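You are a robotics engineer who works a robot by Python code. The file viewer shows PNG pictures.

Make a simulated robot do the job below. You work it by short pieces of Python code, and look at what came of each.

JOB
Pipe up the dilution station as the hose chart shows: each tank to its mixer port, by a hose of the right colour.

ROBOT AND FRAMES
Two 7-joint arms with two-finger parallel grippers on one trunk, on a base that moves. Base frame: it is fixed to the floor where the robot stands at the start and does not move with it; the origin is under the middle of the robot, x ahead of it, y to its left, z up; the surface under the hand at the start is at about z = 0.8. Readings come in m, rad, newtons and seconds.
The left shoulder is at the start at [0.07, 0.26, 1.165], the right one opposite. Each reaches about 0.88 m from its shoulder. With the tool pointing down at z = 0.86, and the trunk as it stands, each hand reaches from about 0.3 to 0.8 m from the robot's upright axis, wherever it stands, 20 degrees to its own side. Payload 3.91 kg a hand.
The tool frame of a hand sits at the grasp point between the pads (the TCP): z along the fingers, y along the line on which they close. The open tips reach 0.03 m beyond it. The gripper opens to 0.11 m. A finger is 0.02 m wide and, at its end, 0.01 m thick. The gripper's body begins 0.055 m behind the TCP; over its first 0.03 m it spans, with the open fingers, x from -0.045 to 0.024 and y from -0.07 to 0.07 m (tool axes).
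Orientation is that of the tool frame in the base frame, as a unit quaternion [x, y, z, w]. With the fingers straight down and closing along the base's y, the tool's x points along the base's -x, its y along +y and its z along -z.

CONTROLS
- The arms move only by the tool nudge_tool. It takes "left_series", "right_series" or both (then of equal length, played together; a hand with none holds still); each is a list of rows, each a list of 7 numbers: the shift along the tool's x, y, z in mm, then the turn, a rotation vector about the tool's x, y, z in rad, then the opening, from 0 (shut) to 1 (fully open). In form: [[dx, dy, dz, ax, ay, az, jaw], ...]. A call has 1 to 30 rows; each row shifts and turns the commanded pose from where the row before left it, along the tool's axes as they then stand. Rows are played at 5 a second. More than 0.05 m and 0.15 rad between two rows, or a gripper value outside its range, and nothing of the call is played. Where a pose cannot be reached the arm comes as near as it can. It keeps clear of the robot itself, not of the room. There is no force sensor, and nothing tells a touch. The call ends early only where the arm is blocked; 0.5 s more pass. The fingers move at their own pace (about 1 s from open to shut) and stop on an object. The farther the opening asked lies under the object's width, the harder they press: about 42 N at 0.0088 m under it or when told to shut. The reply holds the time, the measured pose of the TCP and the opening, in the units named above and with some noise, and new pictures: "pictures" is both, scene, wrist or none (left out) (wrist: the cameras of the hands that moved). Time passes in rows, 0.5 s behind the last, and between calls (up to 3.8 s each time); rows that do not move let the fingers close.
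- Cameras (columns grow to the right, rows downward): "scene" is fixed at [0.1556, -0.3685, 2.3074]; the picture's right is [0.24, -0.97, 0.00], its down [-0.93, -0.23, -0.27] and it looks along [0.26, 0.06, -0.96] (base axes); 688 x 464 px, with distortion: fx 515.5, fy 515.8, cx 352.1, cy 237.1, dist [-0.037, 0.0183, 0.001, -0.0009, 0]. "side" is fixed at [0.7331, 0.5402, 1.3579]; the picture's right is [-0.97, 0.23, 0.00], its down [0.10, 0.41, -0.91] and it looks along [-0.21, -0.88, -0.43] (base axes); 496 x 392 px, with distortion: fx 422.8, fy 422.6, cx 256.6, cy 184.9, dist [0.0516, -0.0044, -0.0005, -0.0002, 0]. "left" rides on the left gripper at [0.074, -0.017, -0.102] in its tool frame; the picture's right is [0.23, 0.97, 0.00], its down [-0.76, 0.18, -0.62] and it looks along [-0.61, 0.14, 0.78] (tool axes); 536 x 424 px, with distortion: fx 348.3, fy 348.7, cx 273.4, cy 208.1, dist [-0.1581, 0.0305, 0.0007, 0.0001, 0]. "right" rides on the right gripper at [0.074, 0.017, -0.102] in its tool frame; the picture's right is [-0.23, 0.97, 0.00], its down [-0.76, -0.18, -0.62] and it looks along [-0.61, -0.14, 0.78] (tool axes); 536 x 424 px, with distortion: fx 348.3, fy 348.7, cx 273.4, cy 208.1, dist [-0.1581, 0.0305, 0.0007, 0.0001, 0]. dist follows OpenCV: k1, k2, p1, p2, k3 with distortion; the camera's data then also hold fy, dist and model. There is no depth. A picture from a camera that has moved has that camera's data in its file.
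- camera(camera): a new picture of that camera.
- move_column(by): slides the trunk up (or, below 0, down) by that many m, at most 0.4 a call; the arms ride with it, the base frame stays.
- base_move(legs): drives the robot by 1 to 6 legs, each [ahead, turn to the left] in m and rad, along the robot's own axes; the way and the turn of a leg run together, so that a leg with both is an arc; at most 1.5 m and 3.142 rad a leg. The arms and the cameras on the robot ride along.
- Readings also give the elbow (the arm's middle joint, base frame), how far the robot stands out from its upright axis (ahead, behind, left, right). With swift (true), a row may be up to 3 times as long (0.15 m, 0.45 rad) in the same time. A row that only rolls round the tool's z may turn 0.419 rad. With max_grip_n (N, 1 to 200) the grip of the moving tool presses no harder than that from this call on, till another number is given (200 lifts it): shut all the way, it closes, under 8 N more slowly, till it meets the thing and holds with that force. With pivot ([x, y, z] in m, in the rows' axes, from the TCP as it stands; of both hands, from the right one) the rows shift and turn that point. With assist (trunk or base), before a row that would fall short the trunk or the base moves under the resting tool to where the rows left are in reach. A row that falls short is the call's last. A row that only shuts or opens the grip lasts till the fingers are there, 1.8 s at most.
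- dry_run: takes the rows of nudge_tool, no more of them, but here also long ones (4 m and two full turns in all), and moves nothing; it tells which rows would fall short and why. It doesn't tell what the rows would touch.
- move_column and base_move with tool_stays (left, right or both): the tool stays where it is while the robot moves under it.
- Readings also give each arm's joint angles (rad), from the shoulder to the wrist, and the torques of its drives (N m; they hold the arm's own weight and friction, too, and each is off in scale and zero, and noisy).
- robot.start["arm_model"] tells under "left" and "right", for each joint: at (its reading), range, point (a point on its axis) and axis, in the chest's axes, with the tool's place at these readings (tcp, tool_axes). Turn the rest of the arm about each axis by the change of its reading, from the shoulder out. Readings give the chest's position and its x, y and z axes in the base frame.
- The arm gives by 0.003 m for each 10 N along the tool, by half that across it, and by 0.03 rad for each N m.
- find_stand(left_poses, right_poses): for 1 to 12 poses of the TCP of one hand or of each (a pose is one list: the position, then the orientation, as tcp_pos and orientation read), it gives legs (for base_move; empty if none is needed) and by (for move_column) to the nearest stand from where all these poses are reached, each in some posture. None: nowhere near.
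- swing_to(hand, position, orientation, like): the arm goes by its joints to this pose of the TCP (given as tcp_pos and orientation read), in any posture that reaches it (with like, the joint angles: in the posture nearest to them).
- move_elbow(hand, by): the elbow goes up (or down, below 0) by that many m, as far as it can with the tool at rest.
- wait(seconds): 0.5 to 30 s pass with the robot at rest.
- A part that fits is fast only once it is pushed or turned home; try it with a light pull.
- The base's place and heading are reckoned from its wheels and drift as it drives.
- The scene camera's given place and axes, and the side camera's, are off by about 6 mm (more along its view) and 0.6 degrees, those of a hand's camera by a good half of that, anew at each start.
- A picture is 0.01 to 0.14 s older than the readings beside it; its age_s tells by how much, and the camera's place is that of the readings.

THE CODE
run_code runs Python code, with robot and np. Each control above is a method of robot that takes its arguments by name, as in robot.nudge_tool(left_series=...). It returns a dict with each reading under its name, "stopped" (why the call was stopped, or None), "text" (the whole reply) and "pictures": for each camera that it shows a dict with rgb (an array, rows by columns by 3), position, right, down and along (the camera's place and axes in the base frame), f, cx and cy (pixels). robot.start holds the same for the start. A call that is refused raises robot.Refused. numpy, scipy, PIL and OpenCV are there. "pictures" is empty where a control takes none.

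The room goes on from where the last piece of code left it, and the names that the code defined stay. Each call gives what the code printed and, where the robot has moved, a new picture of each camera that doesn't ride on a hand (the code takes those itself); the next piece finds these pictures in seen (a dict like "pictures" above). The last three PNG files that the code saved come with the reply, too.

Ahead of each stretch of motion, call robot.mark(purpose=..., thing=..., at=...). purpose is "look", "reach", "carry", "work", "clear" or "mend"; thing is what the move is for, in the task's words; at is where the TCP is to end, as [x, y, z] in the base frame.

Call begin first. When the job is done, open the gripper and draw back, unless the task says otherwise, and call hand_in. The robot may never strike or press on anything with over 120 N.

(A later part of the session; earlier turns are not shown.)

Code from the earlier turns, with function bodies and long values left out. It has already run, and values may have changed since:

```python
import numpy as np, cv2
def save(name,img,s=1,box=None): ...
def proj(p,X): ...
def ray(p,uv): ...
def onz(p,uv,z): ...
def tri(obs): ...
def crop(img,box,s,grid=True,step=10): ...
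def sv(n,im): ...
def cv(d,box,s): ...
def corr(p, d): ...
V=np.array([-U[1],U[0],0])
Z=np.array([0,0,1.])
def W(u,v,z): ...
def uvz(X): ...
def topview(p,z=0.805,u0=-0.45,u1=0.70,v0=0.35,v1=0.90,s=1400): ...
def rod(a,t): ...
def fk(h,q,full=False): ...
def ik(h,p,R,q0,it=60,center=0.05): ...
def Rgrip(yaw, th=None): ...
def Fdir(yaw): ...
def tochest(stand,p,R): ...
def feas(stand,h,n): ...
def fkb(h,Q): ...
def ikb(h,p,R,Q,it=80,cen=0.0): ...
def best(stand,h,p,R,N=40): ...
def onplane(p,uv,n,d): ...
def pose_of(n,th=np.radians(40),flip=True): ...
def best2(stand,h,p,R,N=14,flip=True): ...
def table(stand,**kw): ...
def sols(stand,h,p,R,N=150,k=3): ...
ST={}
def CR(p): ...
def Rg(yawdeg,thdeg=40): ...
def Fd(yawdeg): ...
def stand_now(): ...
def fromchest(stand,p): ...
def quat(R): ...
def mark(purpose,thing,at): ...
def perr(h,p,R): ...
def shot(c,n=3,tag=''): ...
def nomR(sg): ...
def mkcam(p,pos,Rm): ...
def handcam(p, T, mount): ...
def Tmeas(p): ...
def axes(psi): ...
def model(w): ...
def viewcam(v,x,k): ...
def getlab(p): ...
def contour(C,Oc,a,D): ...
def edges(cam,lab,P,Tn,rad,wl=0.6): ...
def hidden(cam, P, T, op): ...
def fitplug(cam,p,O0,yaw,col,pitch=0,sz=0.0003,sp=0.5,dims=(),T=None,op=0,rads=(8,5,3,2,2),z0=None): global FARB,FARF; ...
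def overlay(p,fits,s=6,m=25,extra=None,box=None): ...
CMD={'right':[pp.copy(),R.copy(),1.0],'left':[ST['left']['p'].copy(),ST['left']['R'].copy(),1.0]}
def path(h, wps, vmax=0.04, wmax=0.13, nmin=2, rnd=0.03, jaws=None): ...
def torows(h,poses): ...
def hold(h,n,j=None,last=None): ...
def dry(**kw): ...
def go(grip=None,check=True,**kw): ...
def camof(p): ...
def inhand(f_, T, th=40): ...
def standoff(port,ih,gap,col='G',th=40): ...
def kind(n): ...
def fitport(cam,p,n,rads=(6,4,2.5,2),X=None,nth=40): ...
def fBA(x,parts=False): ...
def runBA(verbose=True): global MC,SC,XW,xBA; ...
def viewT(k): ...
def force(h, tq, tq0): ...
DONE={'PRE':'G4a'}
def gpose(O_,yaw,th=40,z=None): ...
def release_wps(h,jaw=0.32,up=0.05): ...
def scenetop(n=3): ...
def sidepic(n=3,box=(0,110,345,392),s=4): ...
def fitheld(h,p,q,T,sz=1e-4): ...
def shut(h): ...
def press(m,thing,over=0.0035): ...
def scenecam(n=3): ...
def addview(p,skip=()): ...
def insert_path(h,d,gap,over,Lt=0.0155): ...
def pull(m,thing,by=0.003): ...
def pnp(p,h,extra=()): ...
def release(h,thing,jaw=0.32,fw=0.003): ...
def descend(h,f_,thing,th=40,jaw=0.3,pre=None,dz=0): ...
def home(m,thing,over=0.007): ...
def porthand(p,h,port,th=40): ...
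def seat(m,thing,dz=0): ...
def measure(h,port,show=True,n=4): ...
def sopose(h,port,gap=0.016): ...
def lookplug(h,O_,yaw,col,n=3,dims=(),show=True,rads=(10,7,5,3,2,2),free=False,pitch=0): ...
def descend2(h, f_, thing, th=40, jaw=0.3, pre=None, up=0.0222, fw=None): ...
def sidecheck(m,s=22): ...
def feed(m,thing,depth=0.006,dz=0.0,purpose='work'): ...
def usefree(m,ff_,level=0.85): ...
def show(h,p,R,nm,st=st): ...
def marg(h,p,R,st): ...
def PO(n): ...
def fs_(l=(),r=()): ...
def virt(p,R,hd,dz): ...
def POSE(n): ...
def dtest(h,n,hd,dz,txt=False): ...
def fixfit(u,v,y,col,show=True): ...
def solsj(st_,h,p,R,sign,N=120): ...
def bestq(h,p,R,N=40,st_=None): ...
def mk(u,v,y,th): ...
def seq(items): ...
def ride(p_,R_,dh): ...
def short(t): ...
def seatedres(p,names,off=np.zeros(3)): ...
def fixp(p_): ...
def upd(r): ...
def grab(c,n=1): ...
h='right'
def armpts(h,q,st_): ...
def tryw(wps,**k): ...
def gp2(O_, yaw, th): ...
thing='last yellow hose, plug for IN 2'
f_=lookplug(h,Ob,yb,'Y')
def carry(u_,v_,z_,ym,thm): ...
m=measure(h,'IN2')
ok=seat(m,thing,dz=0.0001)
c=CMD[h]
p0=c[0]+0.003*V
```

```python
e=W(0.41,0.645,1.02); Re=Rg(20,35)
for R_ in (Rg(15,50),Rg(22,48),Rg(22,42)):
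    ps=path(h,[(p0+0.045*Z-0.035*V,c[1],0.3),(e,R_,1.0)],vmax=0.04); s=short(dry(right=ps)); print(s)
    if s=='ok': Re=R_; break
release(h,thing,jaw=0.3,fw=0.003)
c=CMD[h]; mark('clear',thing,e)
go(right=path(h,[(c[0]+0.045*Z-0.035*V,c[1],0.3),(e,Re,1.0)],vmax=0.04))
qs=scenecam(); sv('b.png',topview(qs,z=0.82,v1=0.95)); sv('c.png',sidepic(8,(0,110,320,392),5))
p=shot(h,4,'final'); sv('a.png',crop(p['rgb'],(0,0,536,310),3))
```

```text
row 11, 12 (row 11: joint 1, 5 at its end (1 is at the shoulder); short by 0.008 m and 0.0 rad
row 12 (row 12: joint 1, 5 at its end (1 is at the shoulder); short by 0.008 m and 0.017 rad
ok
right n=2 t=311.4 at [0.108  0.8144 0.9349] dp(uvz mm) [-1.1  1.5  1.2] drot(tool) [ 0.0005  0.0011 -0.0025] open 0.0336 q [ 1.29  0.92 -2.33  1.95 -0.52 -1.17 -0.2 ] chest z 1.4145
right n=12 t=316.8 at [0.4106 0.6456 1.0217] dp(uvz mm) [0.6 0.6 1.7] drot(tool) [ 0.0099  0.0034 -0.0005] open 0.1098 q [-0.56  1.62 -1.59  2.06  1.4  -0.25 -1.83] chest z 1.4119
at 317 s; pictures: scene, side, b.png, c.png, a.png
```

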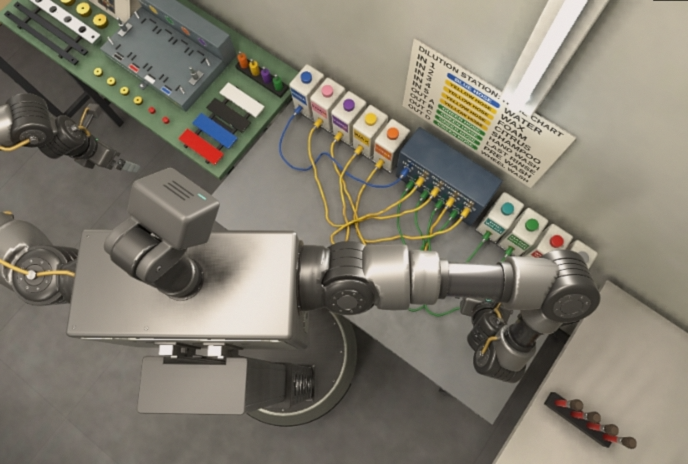

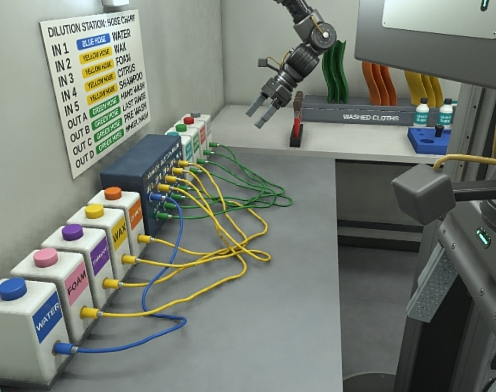

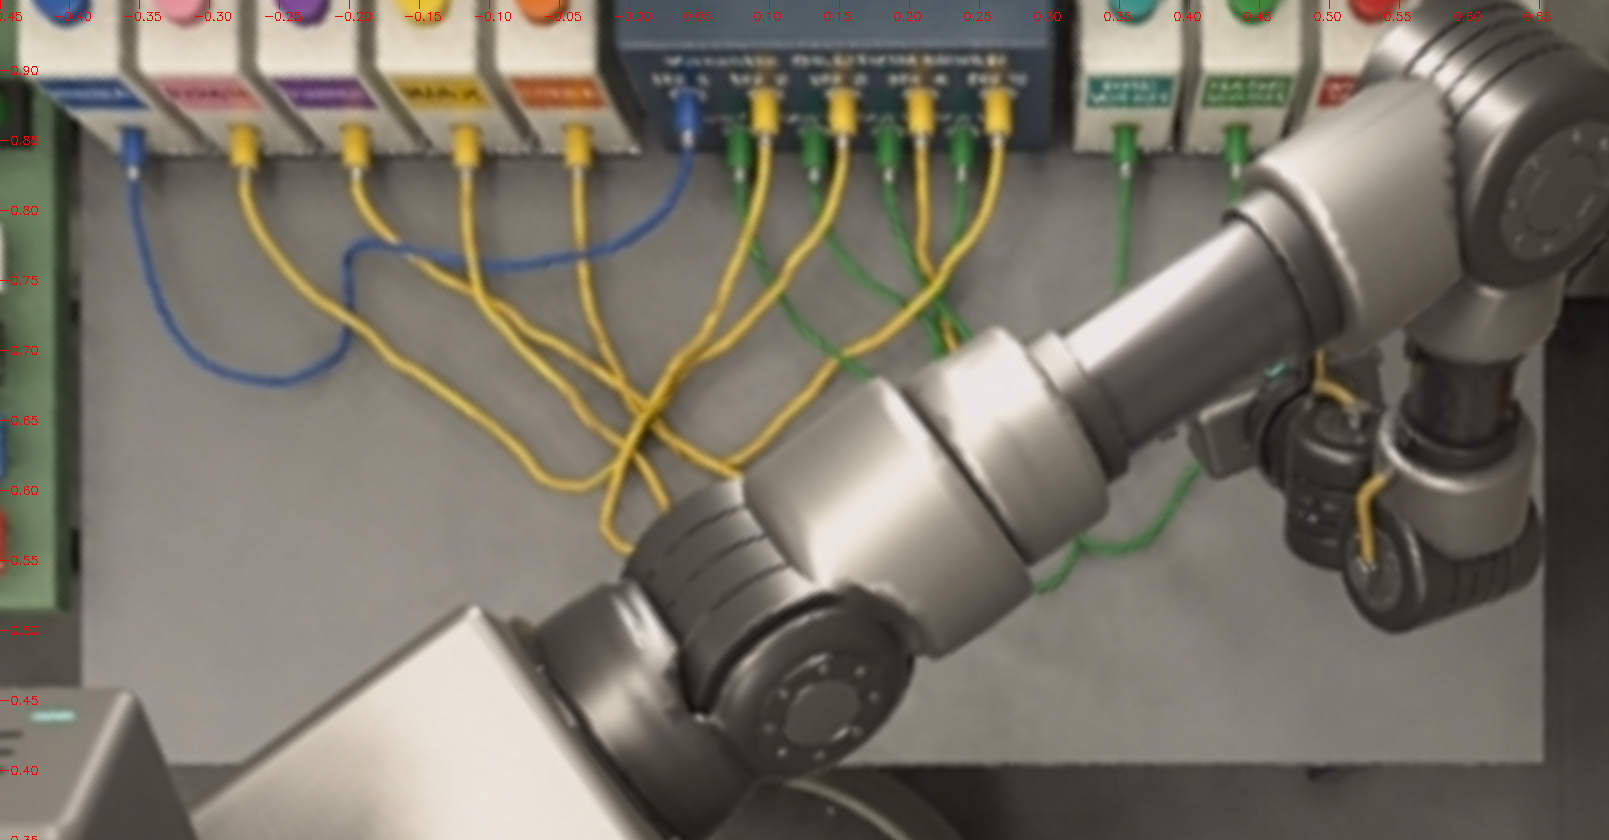

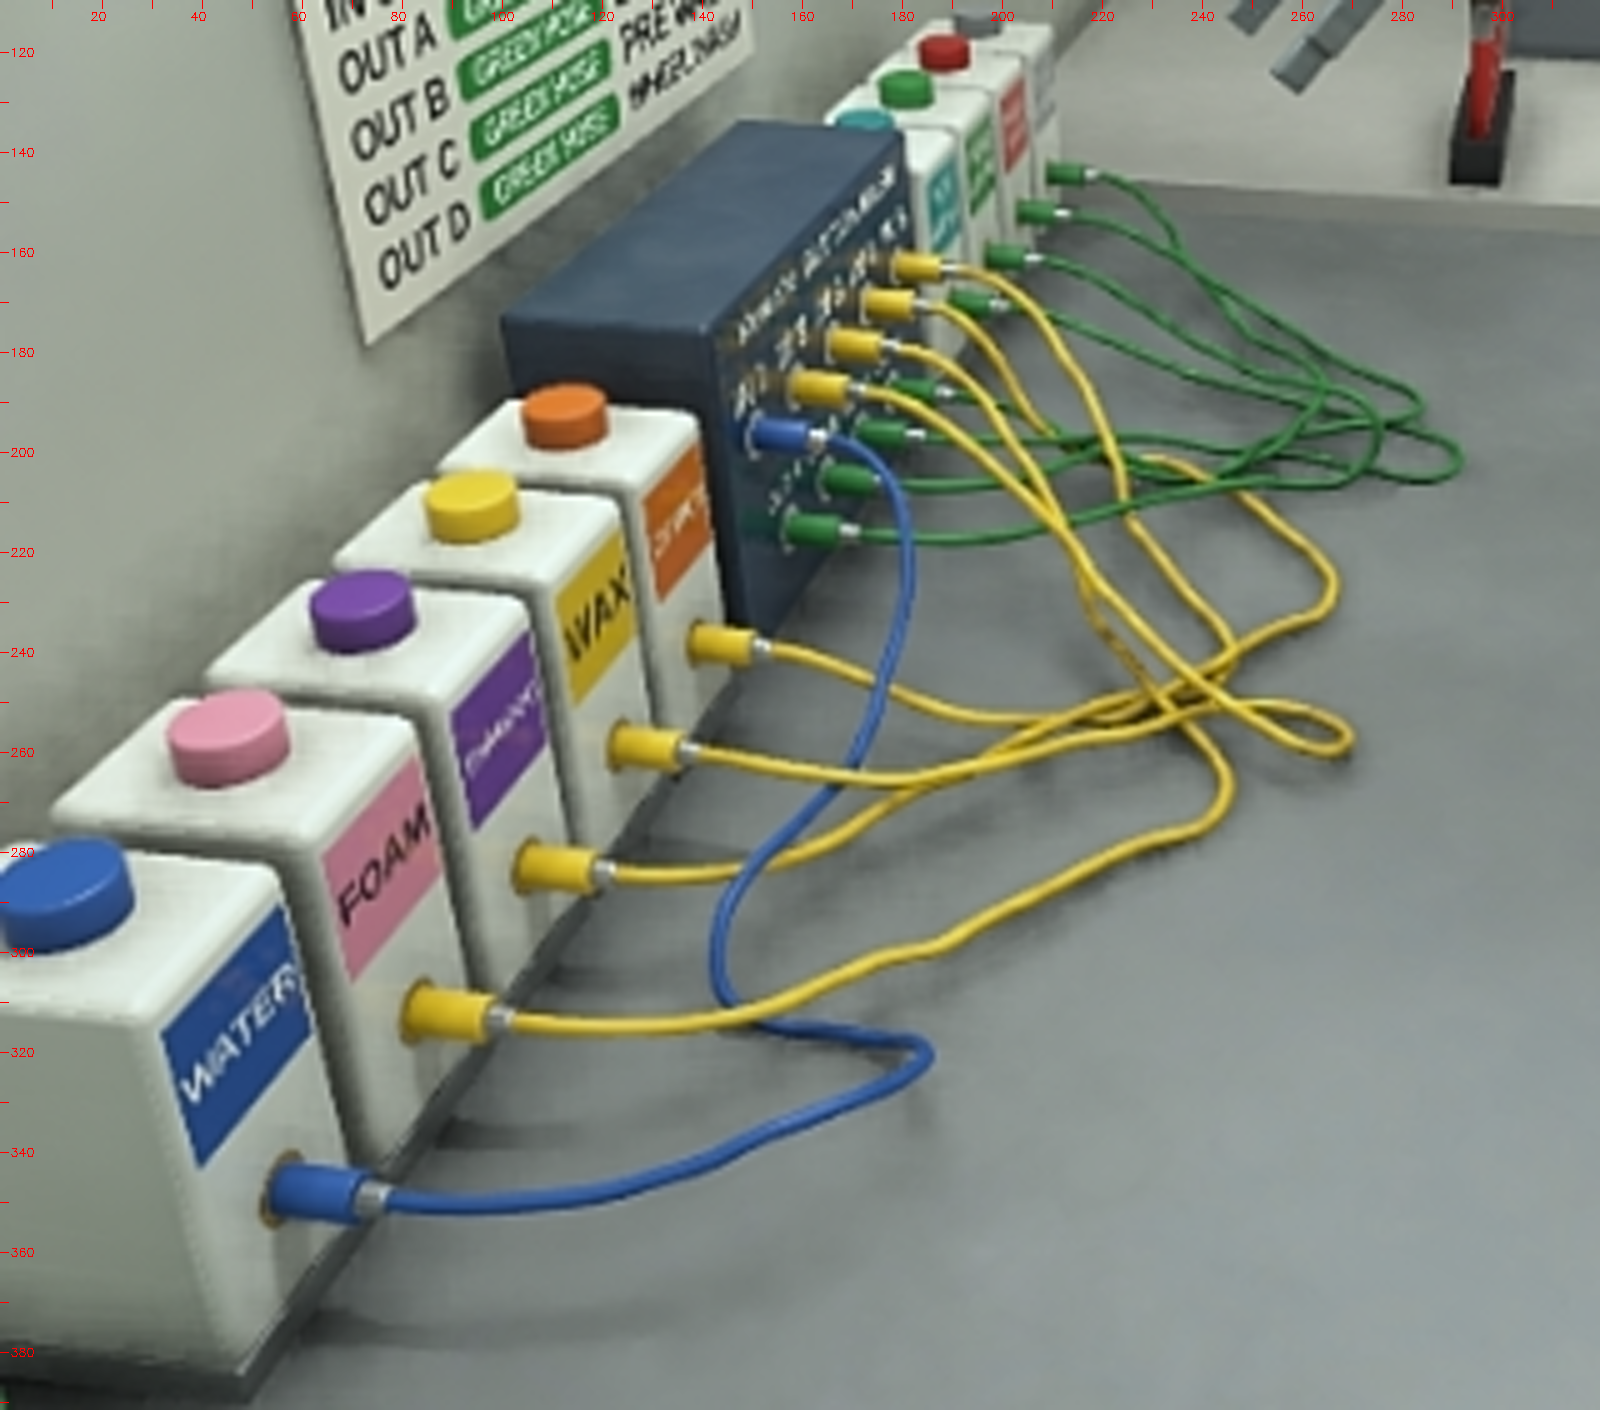

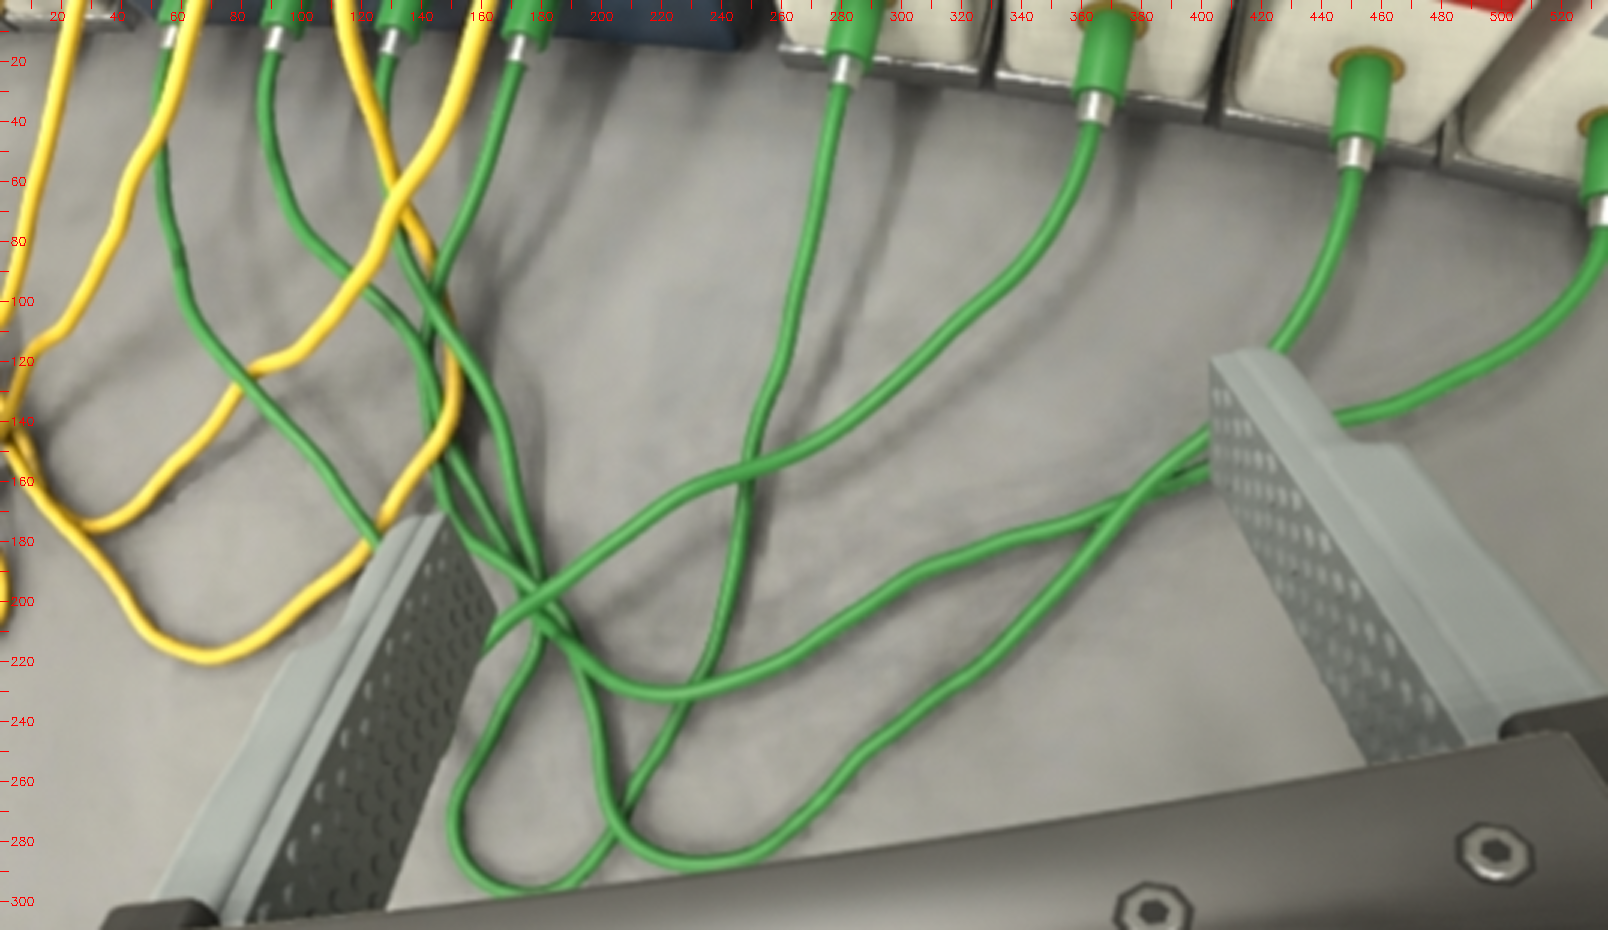

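```python
print(DONE)
pS=shot('side',16); qS=dict(SC['side']); qS['rgb']=pS['rgb']
qs2=dict(qs); qs2['rgb']=grab('scene',12)['rgb']
sv('a.png',np.hstack([topview(qS,z=0.808,u0=-0.12,u1=0.16,v0=0.54,v1=0.80,s=3000),topview(qs2,z=0.808,u0=-0.12,u1=0.16,v0=0.54,v1=0.80,s=3000)]))
qq,TT=camof(f_['p']); sv('b.png',topview(qq,z=0.808,u0=-0.08,u1=0.22,v0=0.54,v1=0.76,s=4000))
print('left',ST['left']['o'],'right',ST['right']['o'])
```

```text
{'PRE': 'G4a', 'WHEEL': 'G2b', 'OUTD': 'G2a', 'IN4': 'Y3b', 'CITRUS': 'Y3a', 'OUTB': 'G3a', 'OUTC': 'G4b', 'LAST': 'G3b', 'IN5': 'Y2b', 'OUTA': 'G1b', 'FOAM': 'Y1a', 'IN3': 'Y1b', 'WATER': 'B2', 'SHAMPOO': 'Y2a', 'IN1': 'B1', 'HAND': 'G1a', 'WAX': 'Y4a', 'IN2': 'Y4b'}
left 0.1095 right 0.1098
at 317 s; pictures: a.png, b.png
```

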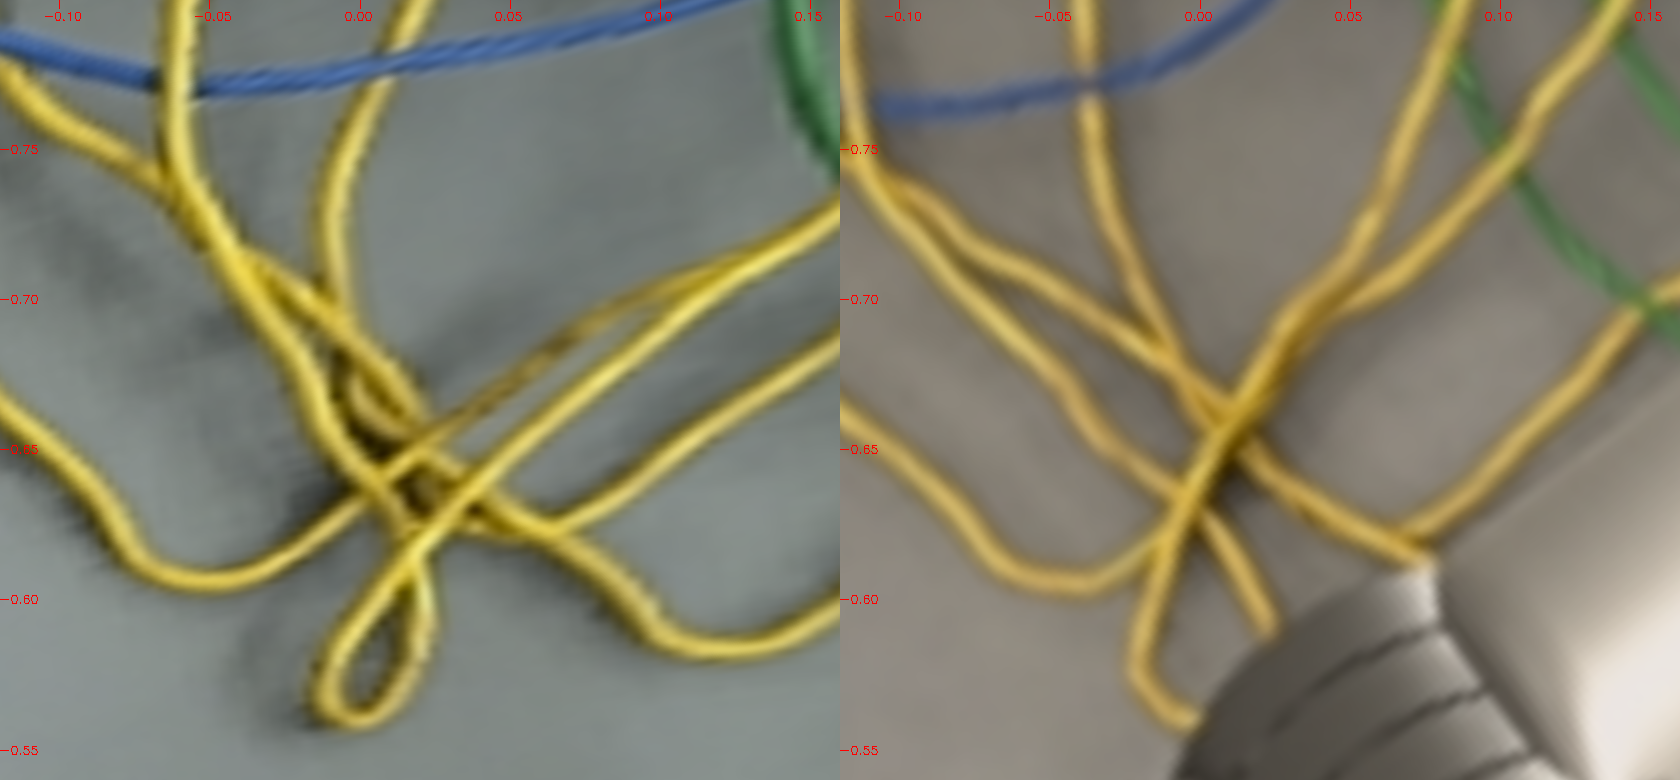

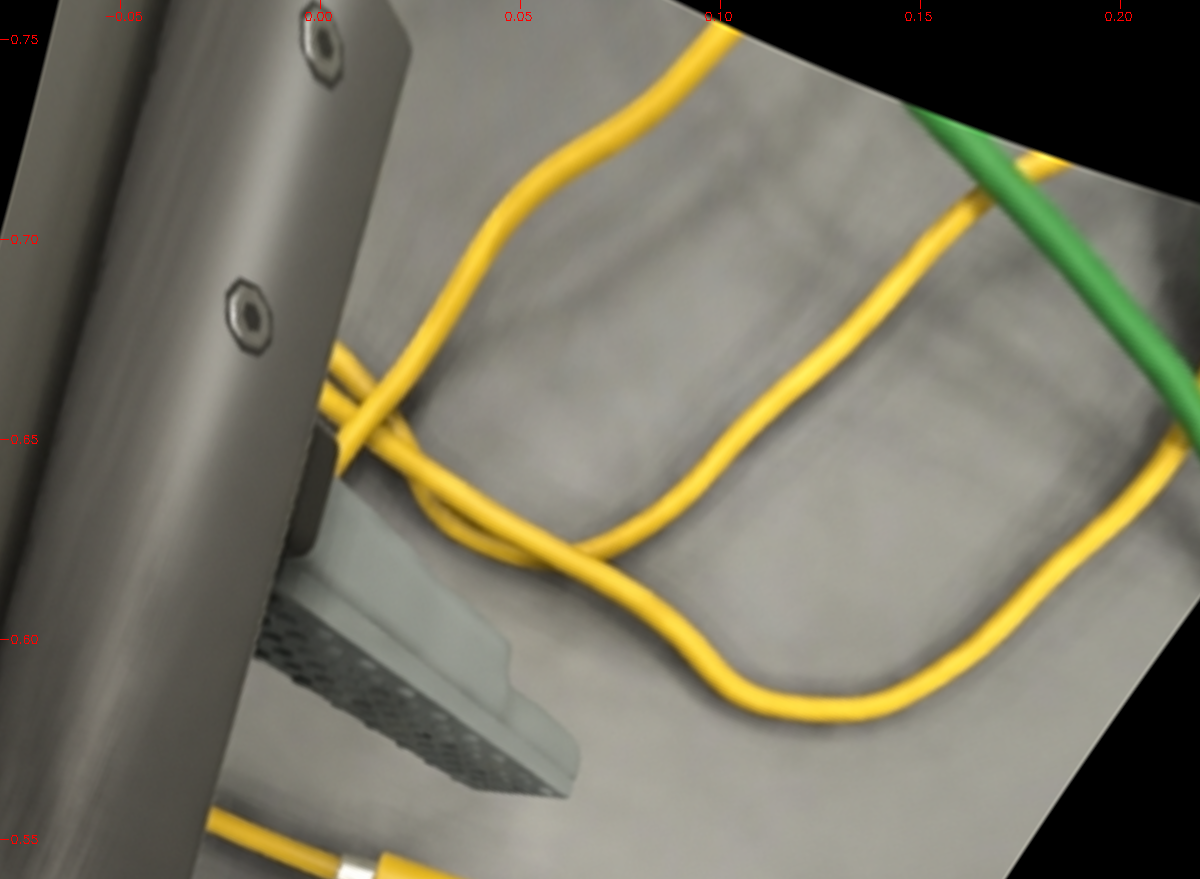

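```python
for n_ in DONE:
    O_=XW[n_]-0.0128*V; col=DONE[n_][0]
    a=fitplug(qS,pS,O_,0,col,sz=0.0001,sp=0.1,rads=(2,1.5,1.5))
    print(n_,'dv %.1f mm'%((a['O']-O_)@V*1e3),'rms %.2f'%a['rms'],end=' | ')
pts=np.concatenate([proj(qS,np.array([XW[n_]-0.0255*V,XW[n_]-0.035*V])) for n_ in DONE])
sv('a.png',overlay(pS,[dict(px=pts,e=pts,w=np.ones(len(pts)))],10,box=(130,130,240,250)))
sv('b.png',overlay(pS,[dict(px=pts,e=pts,w=np.ones(len(pts)))],9,box=(40,225,170,365)))
sv('c.png',crop(pS['rgb'],(35,5,160,185),6))
```

```text
PRE dv 0.8 mm rms 0.49 | WHEEL dv 1.8 mm rms 0.09 | OUTD dv 0.0 mm rms 0.19 | IN4 dv -1.7 mm rms 0.29 | CITRUS dv 1.2 mm rms 0.21 | OUTB dv -0.4 mm rms 0.26 | OUTC dv 1.2 mm rms 0.25 | LAST dv 1.2 mm rms 0.09 | IN5 dv 0.4 mm rms 0.30 | OUTA dv -1.1 mm rms 0.21 | FOAM dv 1.4 mm rms 0.14 | IN3 dv -1.3 mm rms 0.20 | WATER dv -0.8 mm rms 0.21 | SHAMPOO dv 1.7 mm rms 0.24 | IN1 dv -1.3 mm rms 0.32 | HAND dv 1.1 mm rms 0.24 | WAX dv 1.3 mm rms 0.27 | IN2 dv -1.0 mm rms 0.18 |
at 317 s; pictures: a.png, b.png, c.png
```

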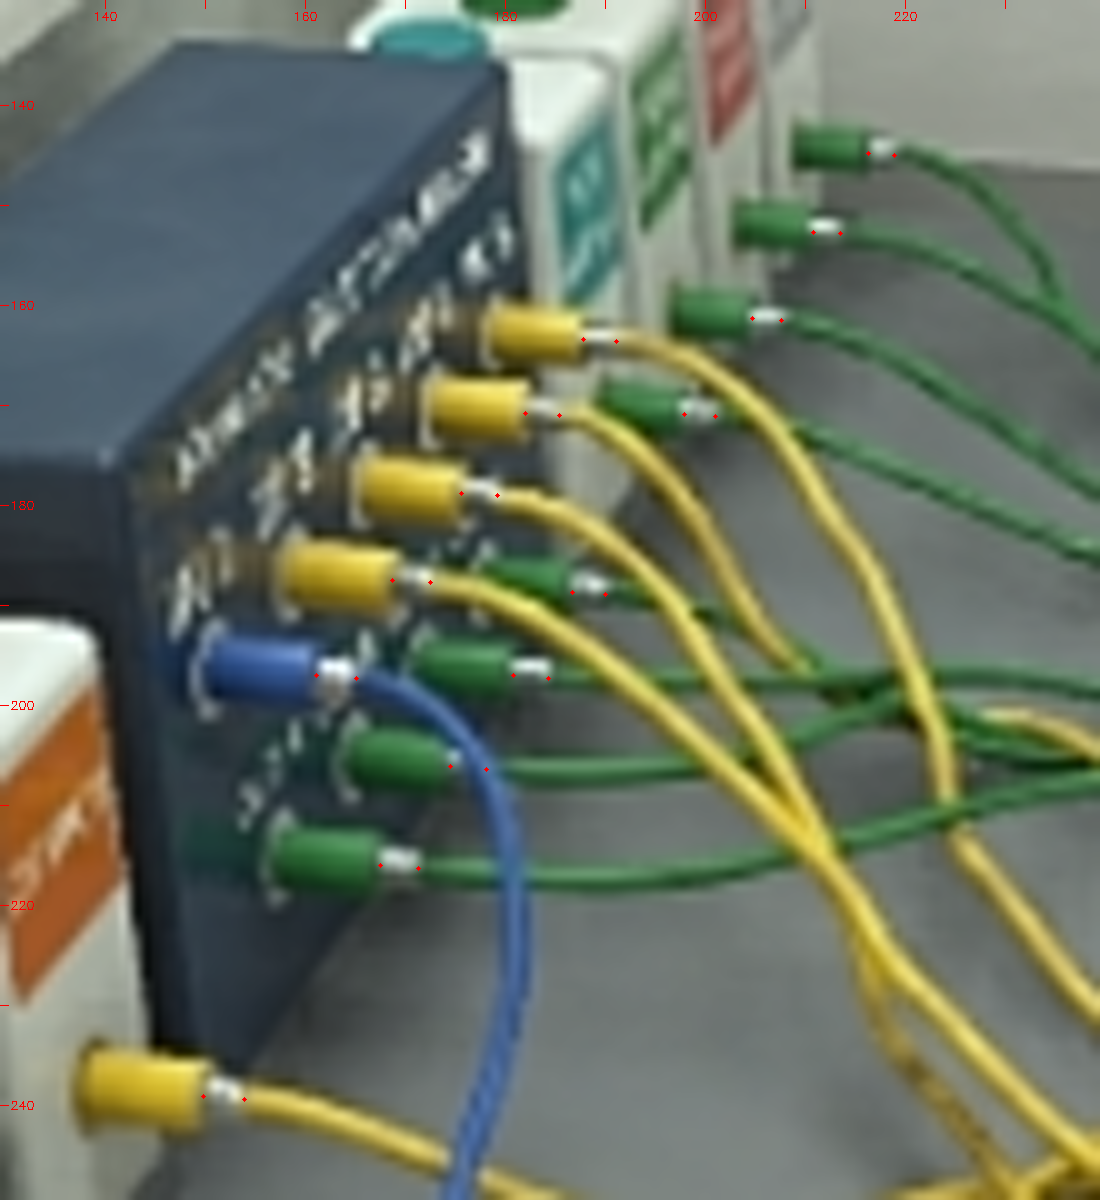

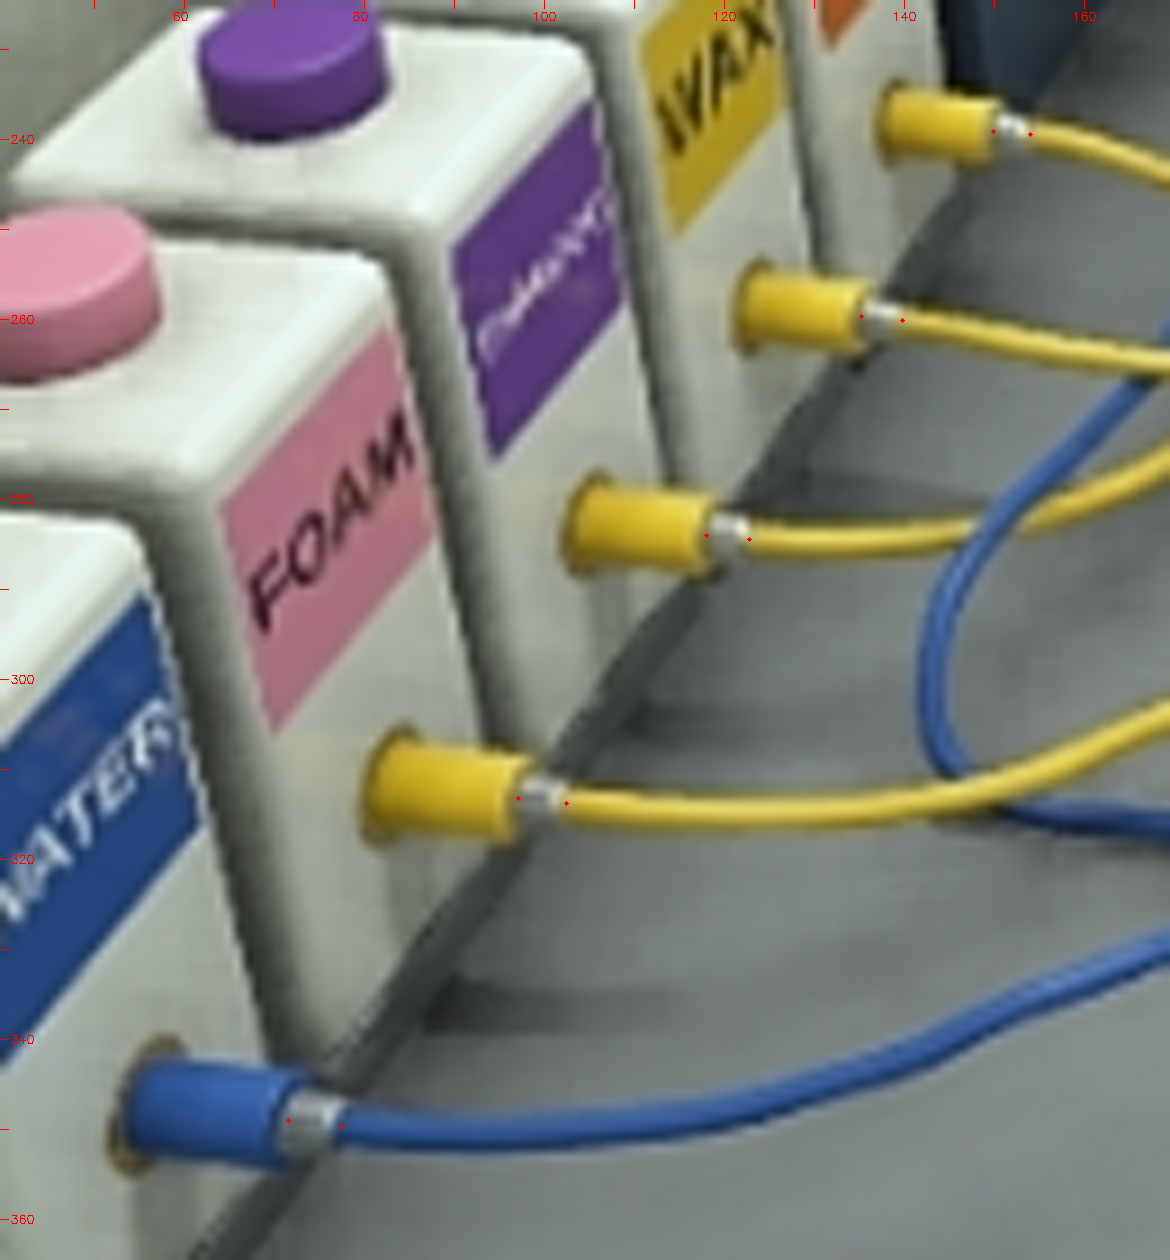

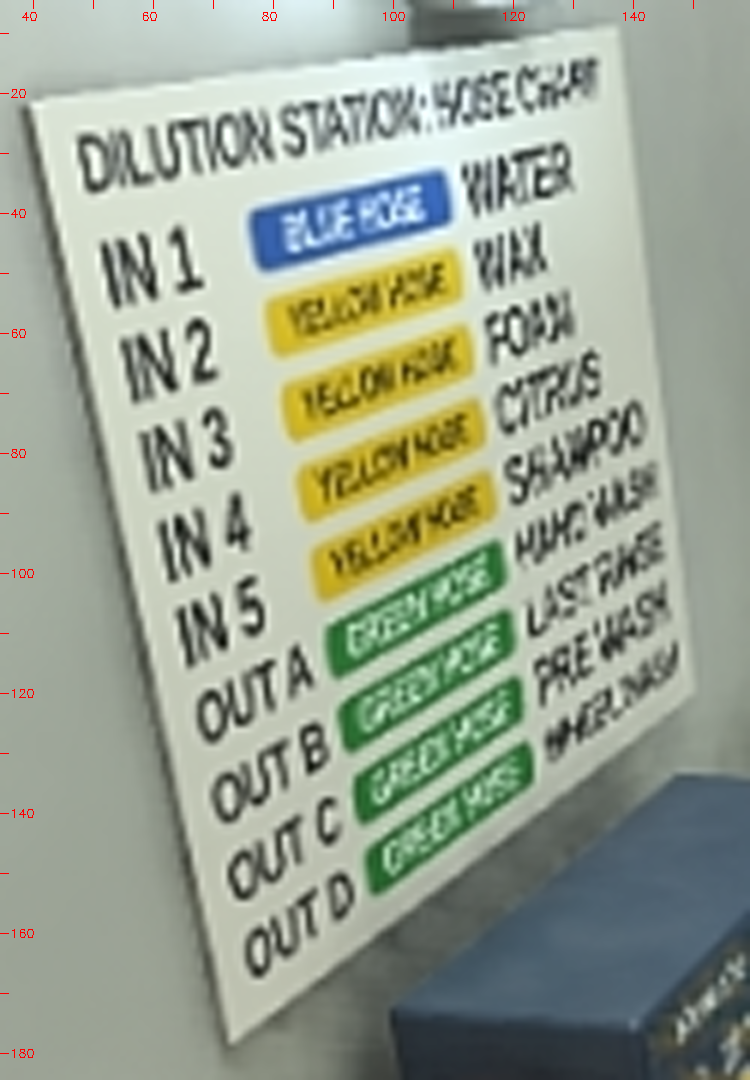

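Request:
hand_in()

```text
Handed in.
```

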